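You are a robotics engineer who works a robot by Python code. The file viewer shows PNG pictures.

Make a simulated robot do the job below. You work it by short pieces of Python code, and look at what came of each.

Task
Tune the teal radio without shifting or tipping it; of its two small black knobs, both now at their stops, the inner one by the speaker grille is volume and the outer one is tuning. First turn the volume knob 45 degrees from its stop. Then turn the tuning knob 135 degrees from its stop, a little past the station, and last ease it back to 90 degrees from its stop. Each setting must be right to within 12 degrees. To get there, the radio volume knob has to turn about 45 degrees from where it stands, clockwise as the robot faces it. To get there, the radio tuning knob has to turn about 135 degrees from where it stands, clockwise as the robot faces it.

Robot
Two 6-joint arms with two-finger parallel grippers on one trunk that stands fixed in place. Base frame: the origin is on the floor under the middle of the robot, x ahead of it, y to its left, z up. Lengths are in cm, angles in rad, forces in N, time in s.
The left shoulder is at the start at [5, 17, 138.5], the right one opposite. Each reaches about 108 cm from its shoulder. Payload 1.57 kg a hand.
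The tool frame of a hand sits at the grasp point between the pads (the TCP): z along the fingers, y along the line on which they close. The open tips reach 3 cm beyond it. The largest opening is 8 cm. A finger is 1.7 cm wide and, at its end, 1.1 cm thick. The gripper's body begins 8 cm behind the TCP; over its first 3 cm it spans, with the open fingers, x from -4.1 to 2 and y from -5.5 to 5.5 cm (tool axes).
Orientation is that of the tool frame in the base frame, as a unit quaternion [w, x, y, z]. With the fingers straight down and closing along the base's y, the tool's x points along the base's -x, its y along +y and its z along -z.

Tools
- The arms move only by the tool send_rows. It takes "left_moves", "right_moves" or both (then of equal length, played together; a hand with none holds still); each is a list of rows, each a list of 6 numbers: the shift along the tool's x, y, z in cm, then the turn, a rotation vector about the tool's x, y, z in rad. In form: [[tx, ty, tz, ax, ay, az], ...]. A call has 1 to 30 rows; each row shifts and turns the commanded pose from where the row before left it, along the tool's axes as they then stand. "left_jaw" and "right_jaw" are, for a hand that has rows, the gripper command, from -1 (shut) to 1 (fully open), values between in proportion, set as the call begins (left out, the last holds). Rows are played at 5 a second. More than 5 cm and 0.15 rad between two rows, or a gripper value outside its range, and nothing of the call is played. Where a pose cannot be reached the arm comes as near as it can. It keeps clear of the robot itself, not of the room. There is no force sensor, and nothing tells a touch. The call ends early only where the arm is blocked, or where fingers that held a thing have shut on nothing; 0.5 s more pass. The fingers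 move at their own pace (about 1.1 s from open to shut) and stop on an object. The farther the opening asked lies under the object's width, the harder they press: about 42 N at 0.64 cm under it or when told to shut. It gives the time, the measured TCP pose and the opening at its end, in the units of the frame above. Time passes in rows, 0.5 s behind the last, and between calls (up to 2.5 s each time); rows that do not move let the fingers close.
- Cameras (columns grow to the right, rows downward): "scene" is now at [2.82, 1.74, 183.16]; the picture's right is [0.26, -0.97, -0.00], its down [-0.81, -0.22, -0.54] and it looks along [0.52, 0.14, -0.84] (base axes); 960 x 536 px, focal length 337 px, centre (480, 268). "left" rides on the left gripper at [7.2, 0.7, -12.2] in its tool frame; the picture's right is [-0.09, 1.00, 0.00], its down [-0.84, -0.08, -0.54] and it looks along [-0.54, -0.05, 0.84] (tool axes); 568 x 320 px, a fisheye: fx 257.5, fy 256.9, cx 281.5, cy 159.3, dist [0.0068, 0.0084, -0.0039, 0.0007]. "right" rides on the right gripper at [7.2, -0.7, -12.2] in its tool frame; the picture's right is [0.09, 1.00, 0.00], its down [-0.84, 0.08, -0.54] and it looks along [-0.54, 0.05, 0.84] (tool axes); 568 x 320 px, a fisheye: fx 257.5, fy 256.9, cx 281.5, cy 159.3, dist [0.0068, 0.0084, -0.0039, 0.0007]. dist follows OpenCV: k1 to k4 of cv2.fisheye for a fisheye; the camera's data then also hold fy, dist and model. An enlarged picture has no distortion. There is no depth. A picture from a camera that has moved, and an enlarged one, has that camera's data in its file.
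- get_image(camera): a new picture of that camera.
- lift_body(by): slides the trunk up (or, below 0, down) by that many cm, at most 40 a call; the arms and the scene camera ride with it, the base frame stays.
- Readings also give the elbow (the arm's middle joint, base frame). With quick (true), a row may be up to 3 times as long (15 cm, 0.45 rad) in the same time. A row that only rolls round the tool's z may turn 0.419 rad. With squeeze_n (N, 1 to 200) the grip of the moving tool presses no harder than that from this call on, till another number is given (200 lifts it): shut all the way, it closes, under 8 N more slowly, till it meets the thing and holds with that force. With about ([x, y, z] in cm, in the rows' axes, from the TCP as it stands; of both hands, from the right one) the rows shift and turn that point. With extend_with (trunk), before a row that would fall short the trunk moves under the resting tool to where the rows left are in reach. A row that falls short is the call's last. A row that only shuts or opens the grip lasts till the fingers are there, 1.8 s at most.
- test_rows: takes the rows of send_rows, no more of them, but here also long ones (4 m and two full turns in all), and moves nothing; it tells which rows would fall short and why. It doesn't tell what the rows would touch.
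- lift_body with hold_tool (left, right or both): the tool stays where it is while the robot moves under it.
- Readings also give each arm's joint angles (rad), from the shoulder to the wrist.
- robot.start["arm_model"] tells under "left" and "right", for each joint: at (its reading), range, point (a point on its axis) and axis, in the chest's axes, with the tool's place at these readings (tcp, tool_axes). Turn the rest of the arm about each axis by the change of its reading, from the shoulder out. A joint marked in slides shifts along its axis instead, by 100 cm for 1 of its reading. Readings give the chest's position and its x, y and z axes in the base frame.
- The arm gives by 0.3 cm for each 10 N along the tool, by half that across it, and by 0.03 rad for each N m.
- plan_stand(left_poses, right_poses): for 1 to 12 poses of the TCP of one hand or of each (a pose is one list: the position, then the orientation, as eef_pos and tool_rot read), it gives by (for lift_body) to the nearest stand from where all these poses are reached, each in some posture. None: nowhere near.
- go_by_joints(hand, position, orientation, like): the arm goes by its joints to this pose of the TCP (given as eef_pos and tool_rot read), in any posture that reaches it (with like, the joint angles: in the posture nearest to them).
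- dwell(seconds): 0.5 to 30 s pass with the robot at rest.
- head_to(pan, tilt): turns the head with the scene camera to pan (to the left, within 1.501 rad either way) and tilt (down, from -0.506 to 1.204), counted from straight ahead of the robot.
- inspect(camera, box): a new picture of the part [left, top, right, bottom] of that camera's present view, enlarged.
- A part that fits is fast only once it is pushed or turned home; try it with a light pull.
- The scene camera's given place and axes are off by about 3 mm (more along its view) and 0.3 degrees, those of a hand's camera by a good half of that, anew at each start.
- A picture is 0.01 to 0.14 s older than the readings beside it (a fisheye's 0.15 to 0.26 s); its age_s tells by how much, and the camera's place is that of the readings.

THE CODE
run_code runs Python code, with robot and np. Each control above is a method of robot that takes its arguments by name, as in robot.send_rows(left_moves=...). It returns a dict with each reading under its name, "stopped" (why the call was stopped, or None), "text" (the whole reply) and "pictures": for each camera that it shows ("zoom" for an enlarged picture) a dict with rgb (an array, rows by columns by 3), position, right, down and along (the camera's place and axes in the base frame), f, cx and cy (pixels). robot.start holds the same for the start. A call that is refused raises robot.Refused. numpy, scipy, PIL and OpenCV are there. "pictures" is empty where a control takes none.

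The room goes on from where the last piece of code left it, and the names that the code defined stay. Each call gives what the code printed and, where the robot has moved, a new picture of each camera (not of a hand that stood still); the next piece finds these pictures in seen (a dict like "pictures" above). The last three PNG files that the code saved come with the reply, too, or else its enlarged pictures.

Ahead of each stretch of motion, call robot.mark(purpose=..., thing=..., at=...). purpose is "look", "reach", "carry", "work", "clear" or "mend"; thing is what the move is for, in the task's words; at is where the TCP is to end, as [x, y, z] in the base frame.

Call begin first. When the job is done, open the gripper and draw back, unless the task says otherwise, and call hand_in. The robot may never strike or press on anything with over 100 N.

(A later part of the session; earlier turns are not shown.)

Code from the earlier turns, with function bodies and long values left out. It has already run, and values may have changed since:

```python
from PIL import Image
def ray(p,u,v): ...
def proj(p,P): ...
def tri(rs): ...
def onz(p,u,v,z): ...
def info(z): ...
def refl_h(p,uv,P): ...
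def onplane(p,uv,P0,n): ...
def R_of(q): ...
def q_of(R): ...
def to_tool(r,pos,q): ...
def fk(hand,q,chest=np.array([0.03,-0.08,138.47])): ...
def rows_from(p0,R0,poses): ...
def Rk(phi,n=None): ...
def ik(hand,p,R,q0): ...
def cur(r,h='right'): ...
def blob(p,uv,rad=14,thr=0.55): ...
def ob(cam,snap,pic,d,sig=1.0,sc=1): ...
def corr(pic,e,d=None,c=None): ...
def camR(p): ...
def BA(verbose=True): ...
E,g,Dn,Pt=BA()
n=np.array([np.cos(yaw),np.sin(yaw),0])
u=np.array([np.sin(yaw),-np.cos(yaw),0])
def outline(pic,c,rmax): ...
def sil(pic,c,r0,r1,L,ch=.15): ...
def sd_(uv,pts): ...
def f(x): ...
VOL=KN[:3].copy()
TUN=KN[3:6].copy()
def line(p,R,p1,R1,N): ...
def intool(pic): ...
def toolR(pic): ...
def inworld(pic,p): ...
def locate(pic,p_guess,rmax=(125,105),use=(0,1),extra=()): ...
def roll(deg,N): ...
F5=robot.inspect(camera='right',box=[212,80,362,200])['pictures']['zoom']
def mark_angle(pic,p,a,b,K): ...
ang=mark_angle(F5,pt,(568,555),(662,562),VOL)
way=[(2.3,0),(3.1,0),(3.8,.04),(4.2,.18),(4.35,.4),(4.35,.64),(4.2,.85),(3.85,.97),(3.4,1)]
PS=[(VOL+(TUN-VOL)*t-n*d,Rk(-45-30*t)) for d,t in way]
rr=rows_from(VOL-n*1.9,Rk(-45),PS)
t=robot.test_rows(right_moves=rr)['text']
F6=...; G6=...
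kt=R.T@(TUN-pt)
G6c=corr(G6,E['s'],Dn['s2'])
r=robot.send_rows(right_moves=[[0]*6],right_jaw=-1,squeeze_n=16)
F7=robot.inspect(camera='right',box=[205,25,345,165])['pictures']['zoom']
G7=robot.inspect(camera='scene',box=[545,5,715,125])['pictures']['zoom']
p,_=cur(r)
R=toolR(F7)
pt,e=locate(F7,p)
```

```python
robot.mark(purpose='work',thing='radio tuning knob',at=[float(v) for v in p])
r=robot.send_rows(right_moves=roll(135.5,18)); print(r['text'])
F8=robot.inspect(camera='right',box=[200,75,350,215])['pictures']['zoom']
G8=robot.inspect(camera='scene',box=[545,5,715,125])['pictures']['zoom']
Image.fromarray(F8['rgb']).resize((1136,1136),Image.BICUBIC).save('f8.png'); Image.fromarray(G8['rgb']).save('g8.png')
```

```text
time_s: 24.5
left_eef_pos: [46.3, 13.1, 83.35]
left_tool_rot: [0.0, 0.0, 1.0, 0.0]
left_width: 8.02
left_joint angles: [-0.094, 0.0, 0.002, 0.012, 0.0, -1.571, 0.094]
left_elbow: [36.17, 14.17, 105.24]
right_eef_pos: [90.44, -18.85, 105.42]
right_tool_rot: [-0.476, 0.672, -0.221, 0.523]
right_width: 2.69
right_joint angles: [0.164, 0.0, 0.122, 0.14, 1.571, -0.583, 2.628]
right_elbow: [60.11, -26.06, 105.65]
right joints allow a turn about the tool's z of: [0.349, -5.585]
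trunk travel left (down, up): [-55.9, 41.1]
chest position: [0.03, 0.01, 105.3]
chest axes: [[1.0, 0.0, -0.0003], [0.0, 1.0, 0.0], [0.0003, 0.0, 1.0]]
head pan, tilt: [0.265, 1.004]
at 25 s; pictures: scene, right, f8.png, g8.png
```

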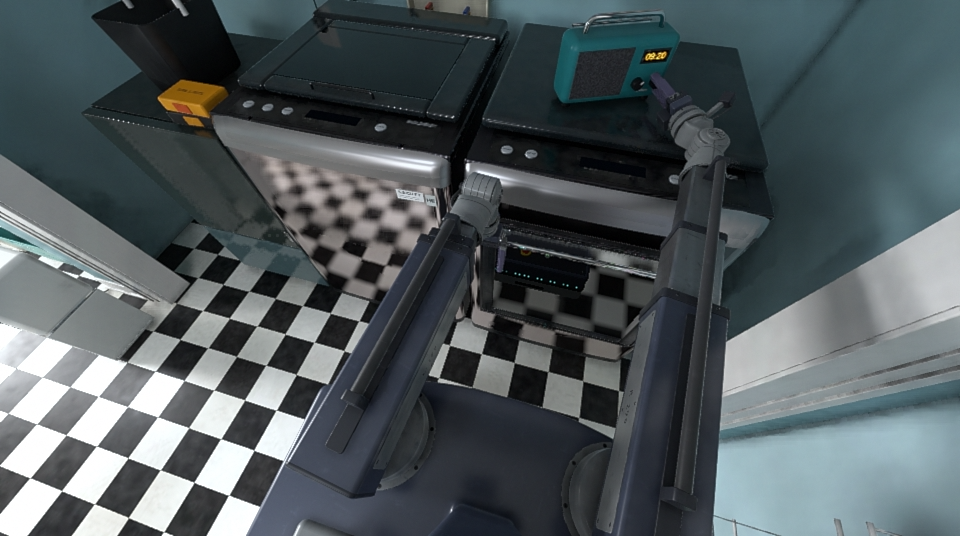

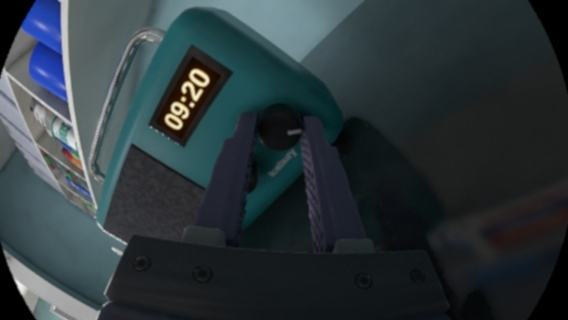

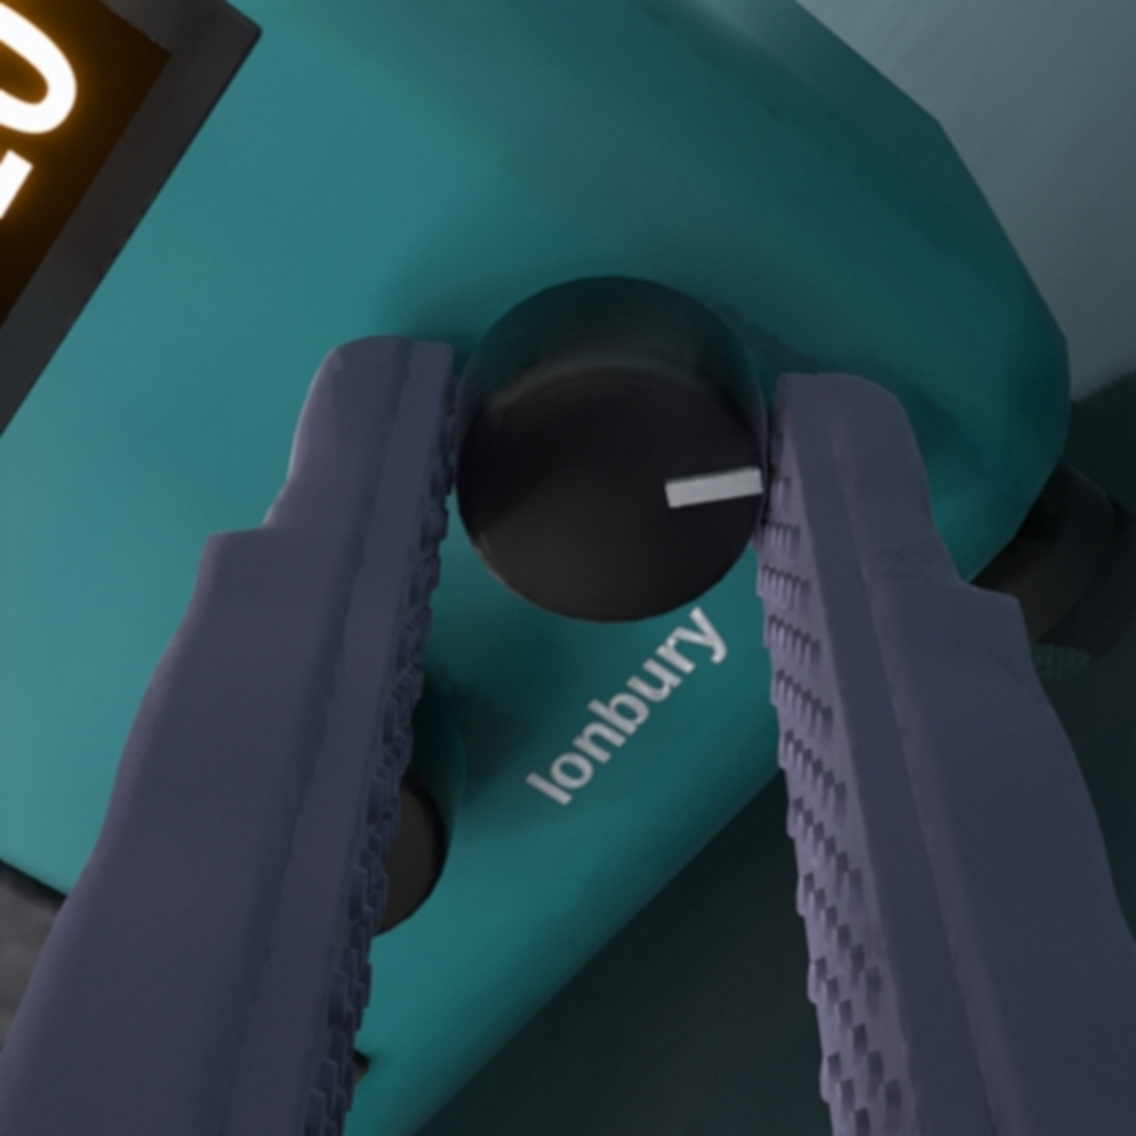

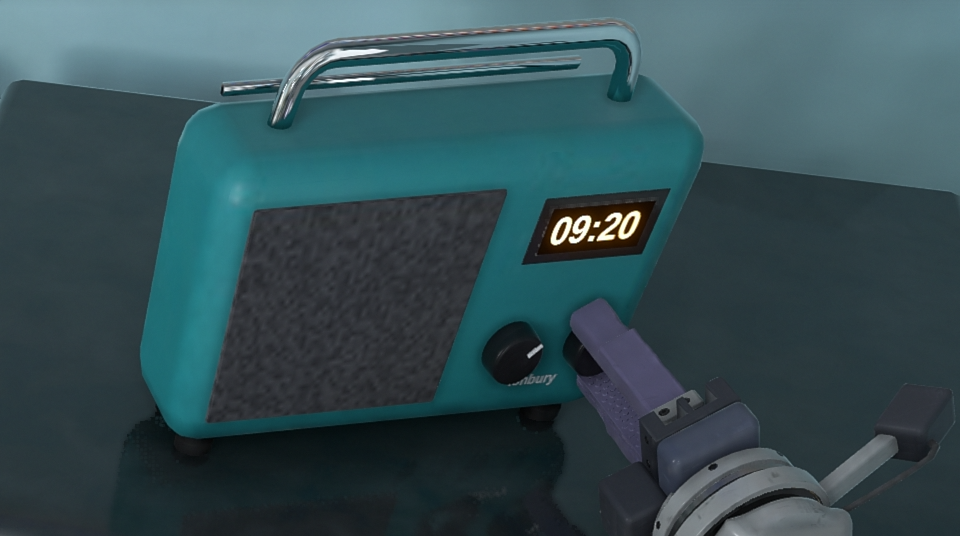

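```python
p,_=cur(r); R=toolR(F8)
pt,e=locate(F8,p,use=(1,)); print(pt,e,R.T@(TUN-pt))
ang=mark_angle(F8,pt,(668,494),(761,479),TUN); print('tuning',ang)
assert abs(ang[0]-135)<5
robot.mark(purpose='work',thing='radio tuning knob',at=[float(v) for v in p])
r=robot.send_rows(right_moves=[[0]*6]*3+roll(-45.5,9)); print(r['text'])
F9=robot.inspect(camera='right',box=[180,65,350,205])['pictures']['zoom']
G9=robot.inspect(camera='scene',box=[545,5,715,125])['pictures']['zoom']
Image.fromarray(F9['rgb']).resize((1136,1136),Image.BICUBIC).save('f9.png'); Image.fromarray(G9['rgb']).save('g9.png')
```

```text
[ 90.39 -18.86 105.38] 0.3453551981602416 [0.08 0.01 1.73]
tuning (np.float64(135.1714516458775), np.float64(135.43969899181957))
time_s: 27.3
left_eef_pos: [46.28, 13.05, 83.34]
left_tool_rot: [-0.001, 0.0, 1.0, 0.0]
left_width: 8.02
left_joint angles: [-0.096, 0.0, 0.002, 0.012, 0.0, -1.571, 0.096]
left_elbow: [36.08, 14.03, 105.4]
right_eef_pos: [90.47, -18.89, 105.39]
right_tool_rot: [-0.239, 0.705, 0.057, 0.666]
right_width: 2.69
right_joint angles: [0.166, 0.0, 0.122, 0.14, 1.571, -0.59, 1.834]
right_elbow: [60.54, -26.43, 105.57]
right joints allow a turn about the tool's z of: [1.047, -4.712]
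trunk travel left (down, up): [-55.9, 41.1]
chest position: [0.06, -0.01, 105.3]
chest axes: [[1.0, 0.0, -0.0006], [0.0, 1.0, 0.0001], [0.0006, -0.0001, 1.0]]
head pan, tilt: [0.265, 1.004]
at 27 s; pictures: scene, right, f9.png, g9.png
```

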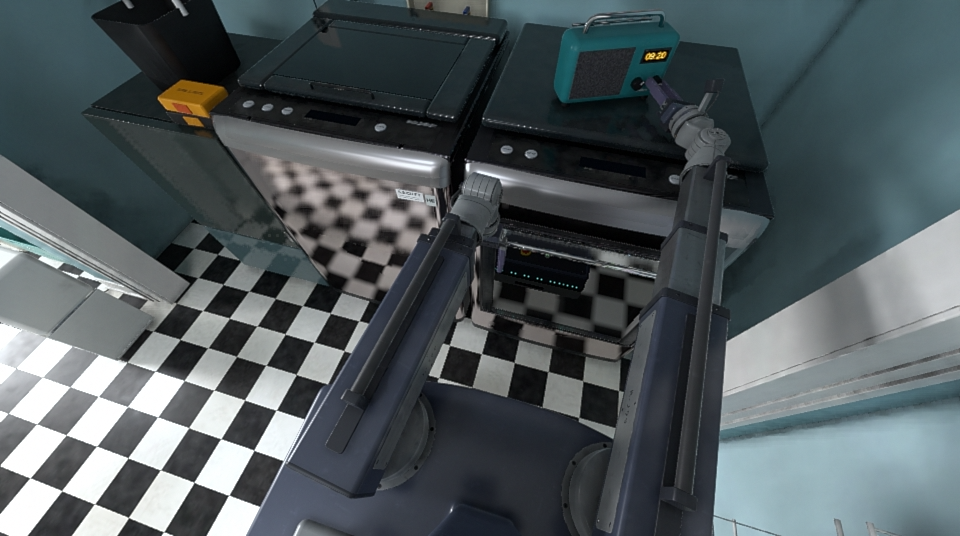

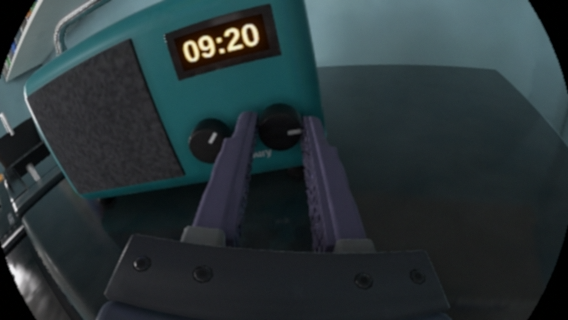

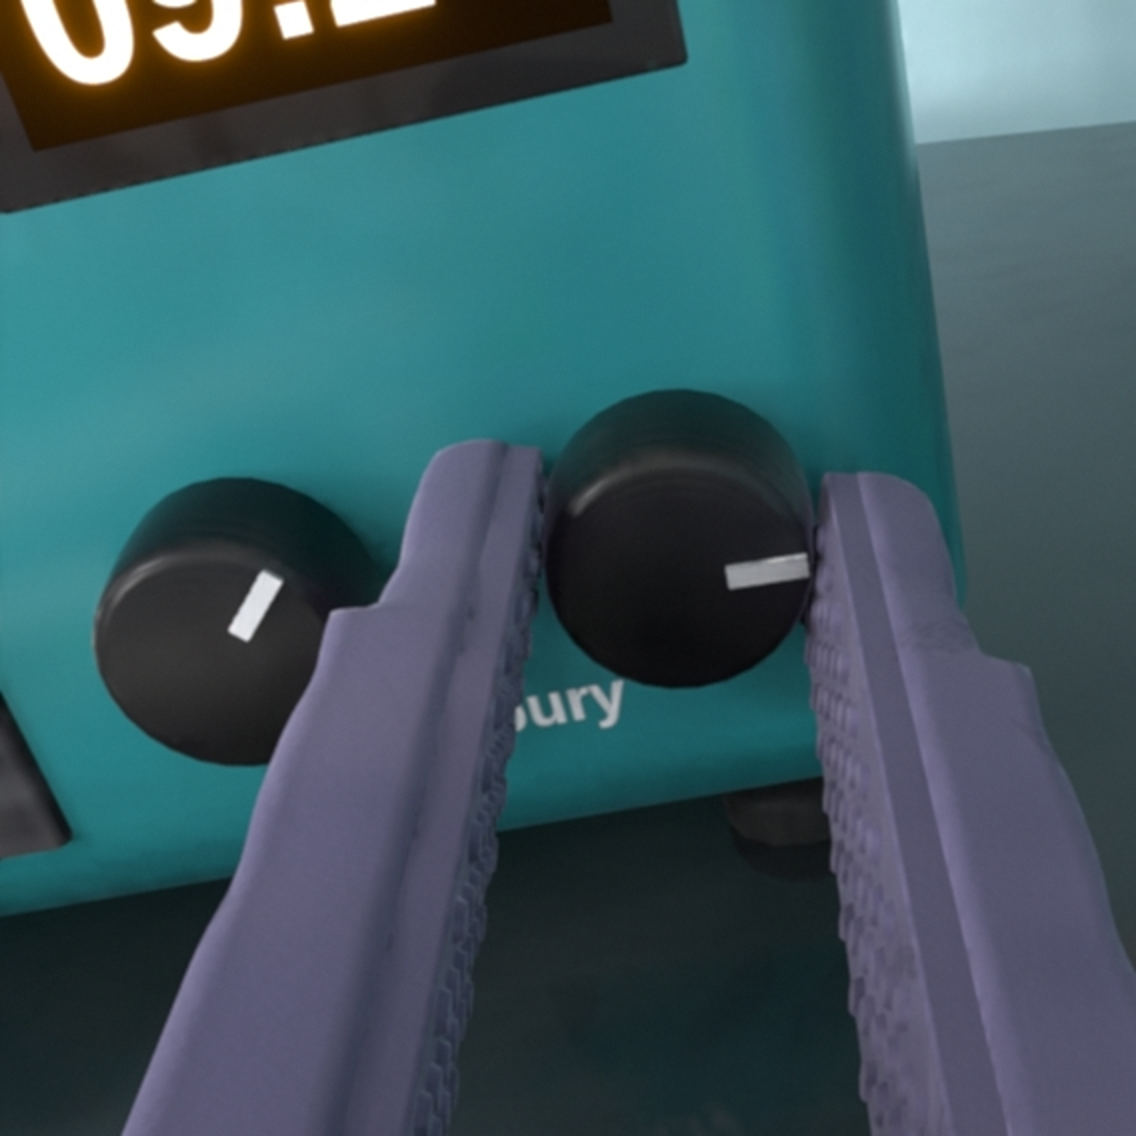

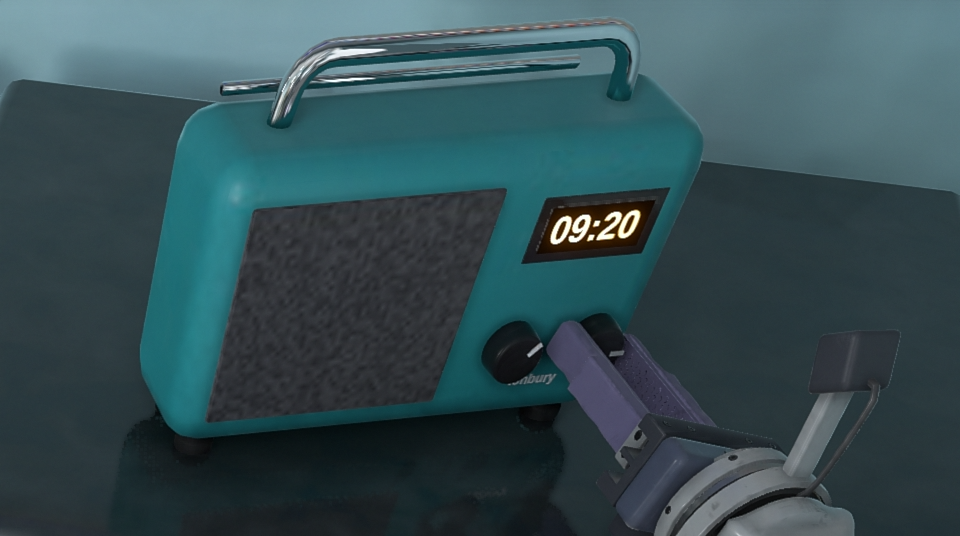

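```python
p,_=cur(r); R=toolR(F9)
pt,e=locate(F9,p); print(pt,e,R.T@(TUN-pt))
at=mark_angle(F9,pt,(727,577),(807,565),TUN); av=mark_angle(F9,pt,(238,635),(273,576),VOL); print('tuning',at,'volume',av)
assert abs(at[0]-90)<4 and abs(av[0]-45)<4
robot.mark(purpose='clear',thing='radio tuning knob',at=[float(v) for v in p-n*14])
r=robot.send_rows(right_moves=[[0]*6],right_jaw=-0.15); print(r['right_width'],r['stopped'])
assert r['right_width']>3.1
r=robot.send_rows(right_moves=[[0,0,-d,0,0,0] for d in (.5,1.1,1.9)]); print(r['right_eef_pos'],r['stopped'])
r=robot.send_rows(right_moves=[[0,0,-d,0,0,0] for d in (1.8,2.6,2.8,2.2,1.1)],right_jaw=1); print(r['text'])
F10=robot.inspect(camera='right',box=[215,35,325,135])['pictures']['zoom']
G10=robot.inspect(camera='scene',box=[545,5,715,125])['pictures']['zoom']
Image.fromarray(F10['rgb']).resize((1136,1136),Image.BICUBIC).save('f10.png'); Image.fromarray(G10['rgb']).save('g10.png')
```

```text
[ 90.39 -18.92 105.36] 1.7695228096710025 [0.06 0.02 1.76]
tuning (np.float64(90.32523114839562), np.float64(89.73591794895071)) volume (np.float64(43.82344984752211), np.float64(49.96149585603582))
3.65 None
[87.32, -20.49, 105.34] None
time_s: 30.7
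left_eef_pos: [46.25, 13.04, 83.36]
left_tool_rot: [0.0, 0.0, 1.0, 0.0]
left_width: 8.02
left_joint angles: [-0.096, 0.0, 0.002, 0.012, 0.0, -1.571, 0.096]
left_elbow: [36.08, 14.03, 105.4]
right_eef_pos: [77.59, -24.66, 105.33]
right_tool_rot: [-0.24, 0.704, 0.055, 0.666]
right_width: 7.99
right_joint angles: [0.309, 0.0, 0.068, 0.084, 1.574, -0.731, 1.834]
right_elbow: [47.96, -30.56, 105.35]
right joints allow a turn about the tool's z of: [1.047, -4.712]
trunk travel left (down, up): [-55.9, 41.1]
chest position: [0.02, -0.02, 105.3]
chest axes: [[1.0, 0.0001, -0.0002], [-0.0001, 1.0, 0.0003], [0.0002, -0.0003, 1.0]]
head pan, tilt: [0.265, 1.004]
at 31 s; pictures: scene, right, f10.png, g10.png
```

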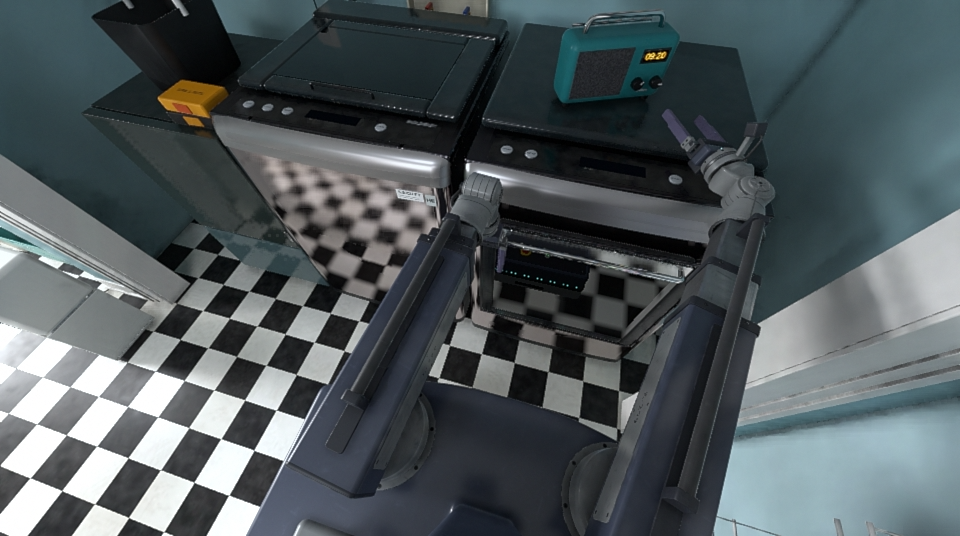

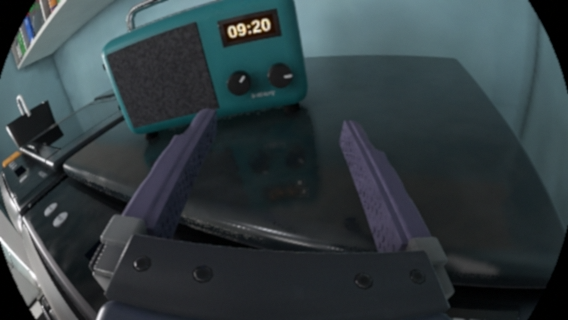

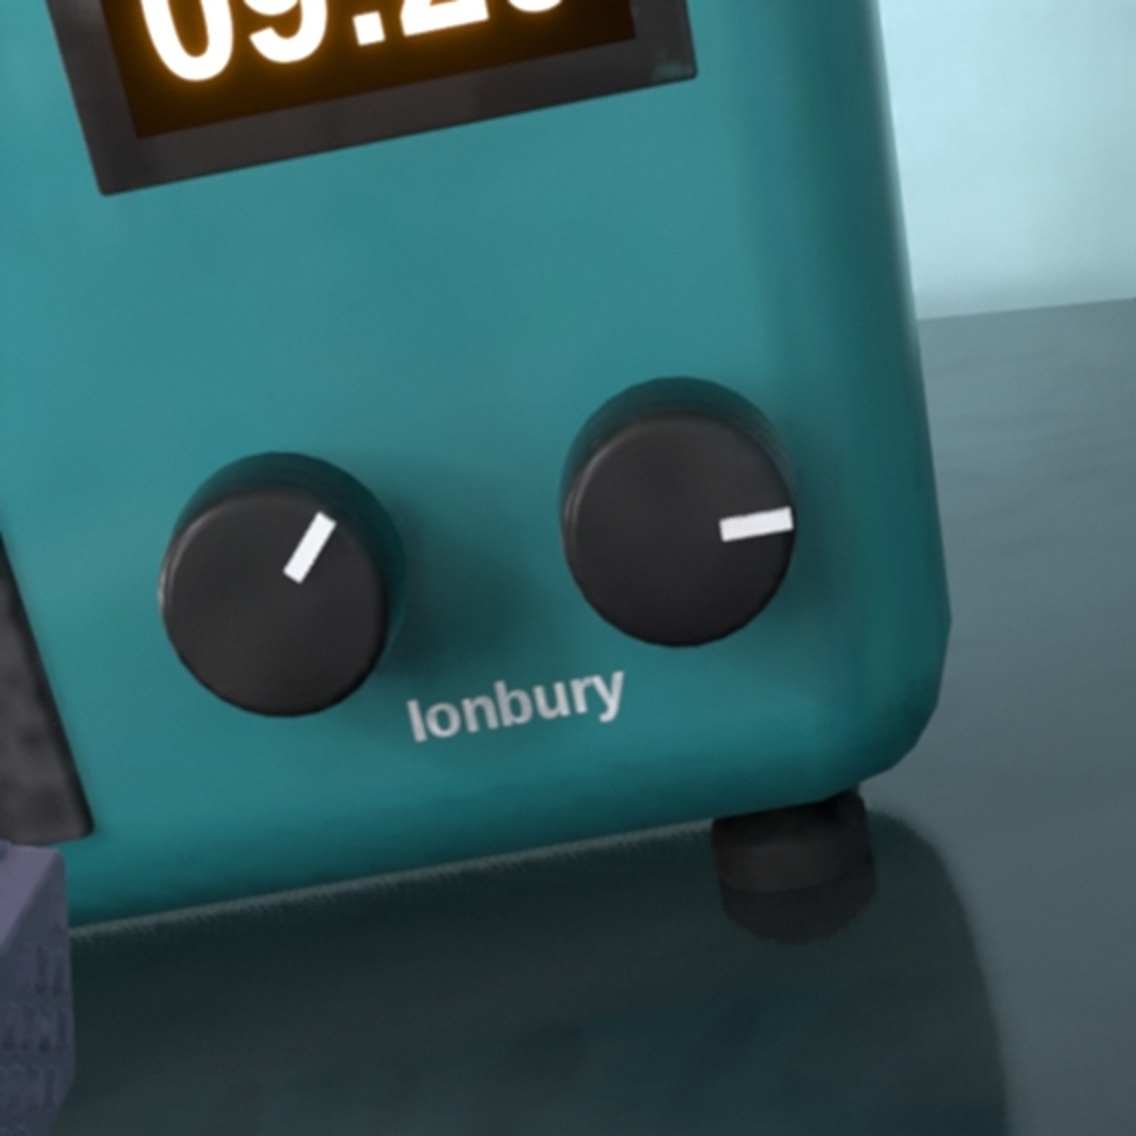

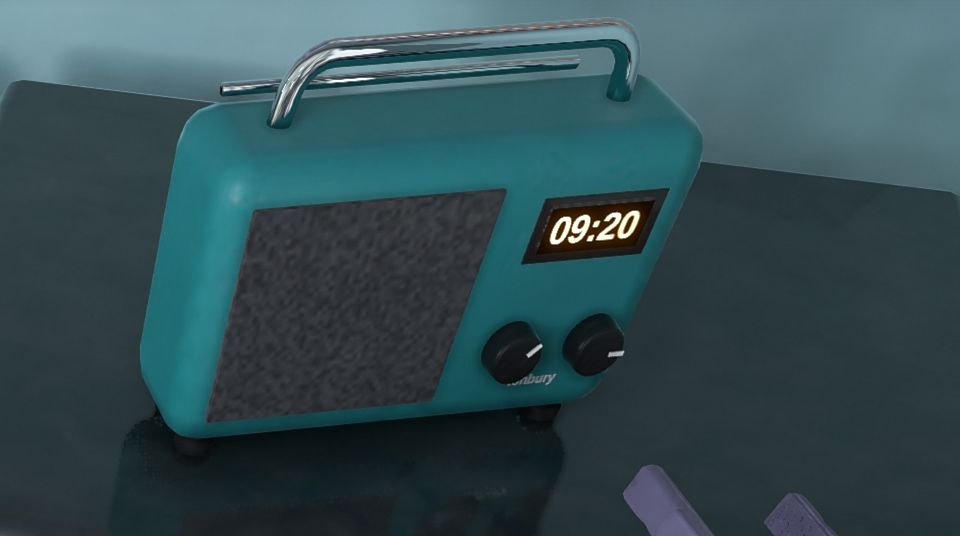

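```python
p,_=cur(r); pt,e=locate(F10,p); print(p,pt,e)
print('volume',mark_angle(F10,pt,(291,577),(327,518),VOL),'tuning',mark_angle(F10,pt,(721,531),(792,518),TUN))
Gc=corr(G10,E['s'],Dn['s2'])
for k,uv in (('gtl',(254,210)),('gtr',(506,188)),('gbr',(433,400)),('gbl',(206,423))): print(k,proj(Gc,Pt[k]),uv)
```

```text
[ 77.59 -24.66 105.33] [ 77.91 -24.65 105.43] 0.20643994871929294
volume (np.float64(45.216212884896485), np.float64(44.61873927660545)) tuning (np.float64(89.7732092314733), np.float64(90.62244035569915))
gtl [253.78 209.15] (254, 210)
gtr [507.36 188.58] (506, 188)
gbr [433.04 400.91] (433, 400)
gbl [206.79 422.37] (206, 423)
at 31 s; pictures: none, as the robot has not moved
```

Request:
hand_in()

```text
Handed in.
```

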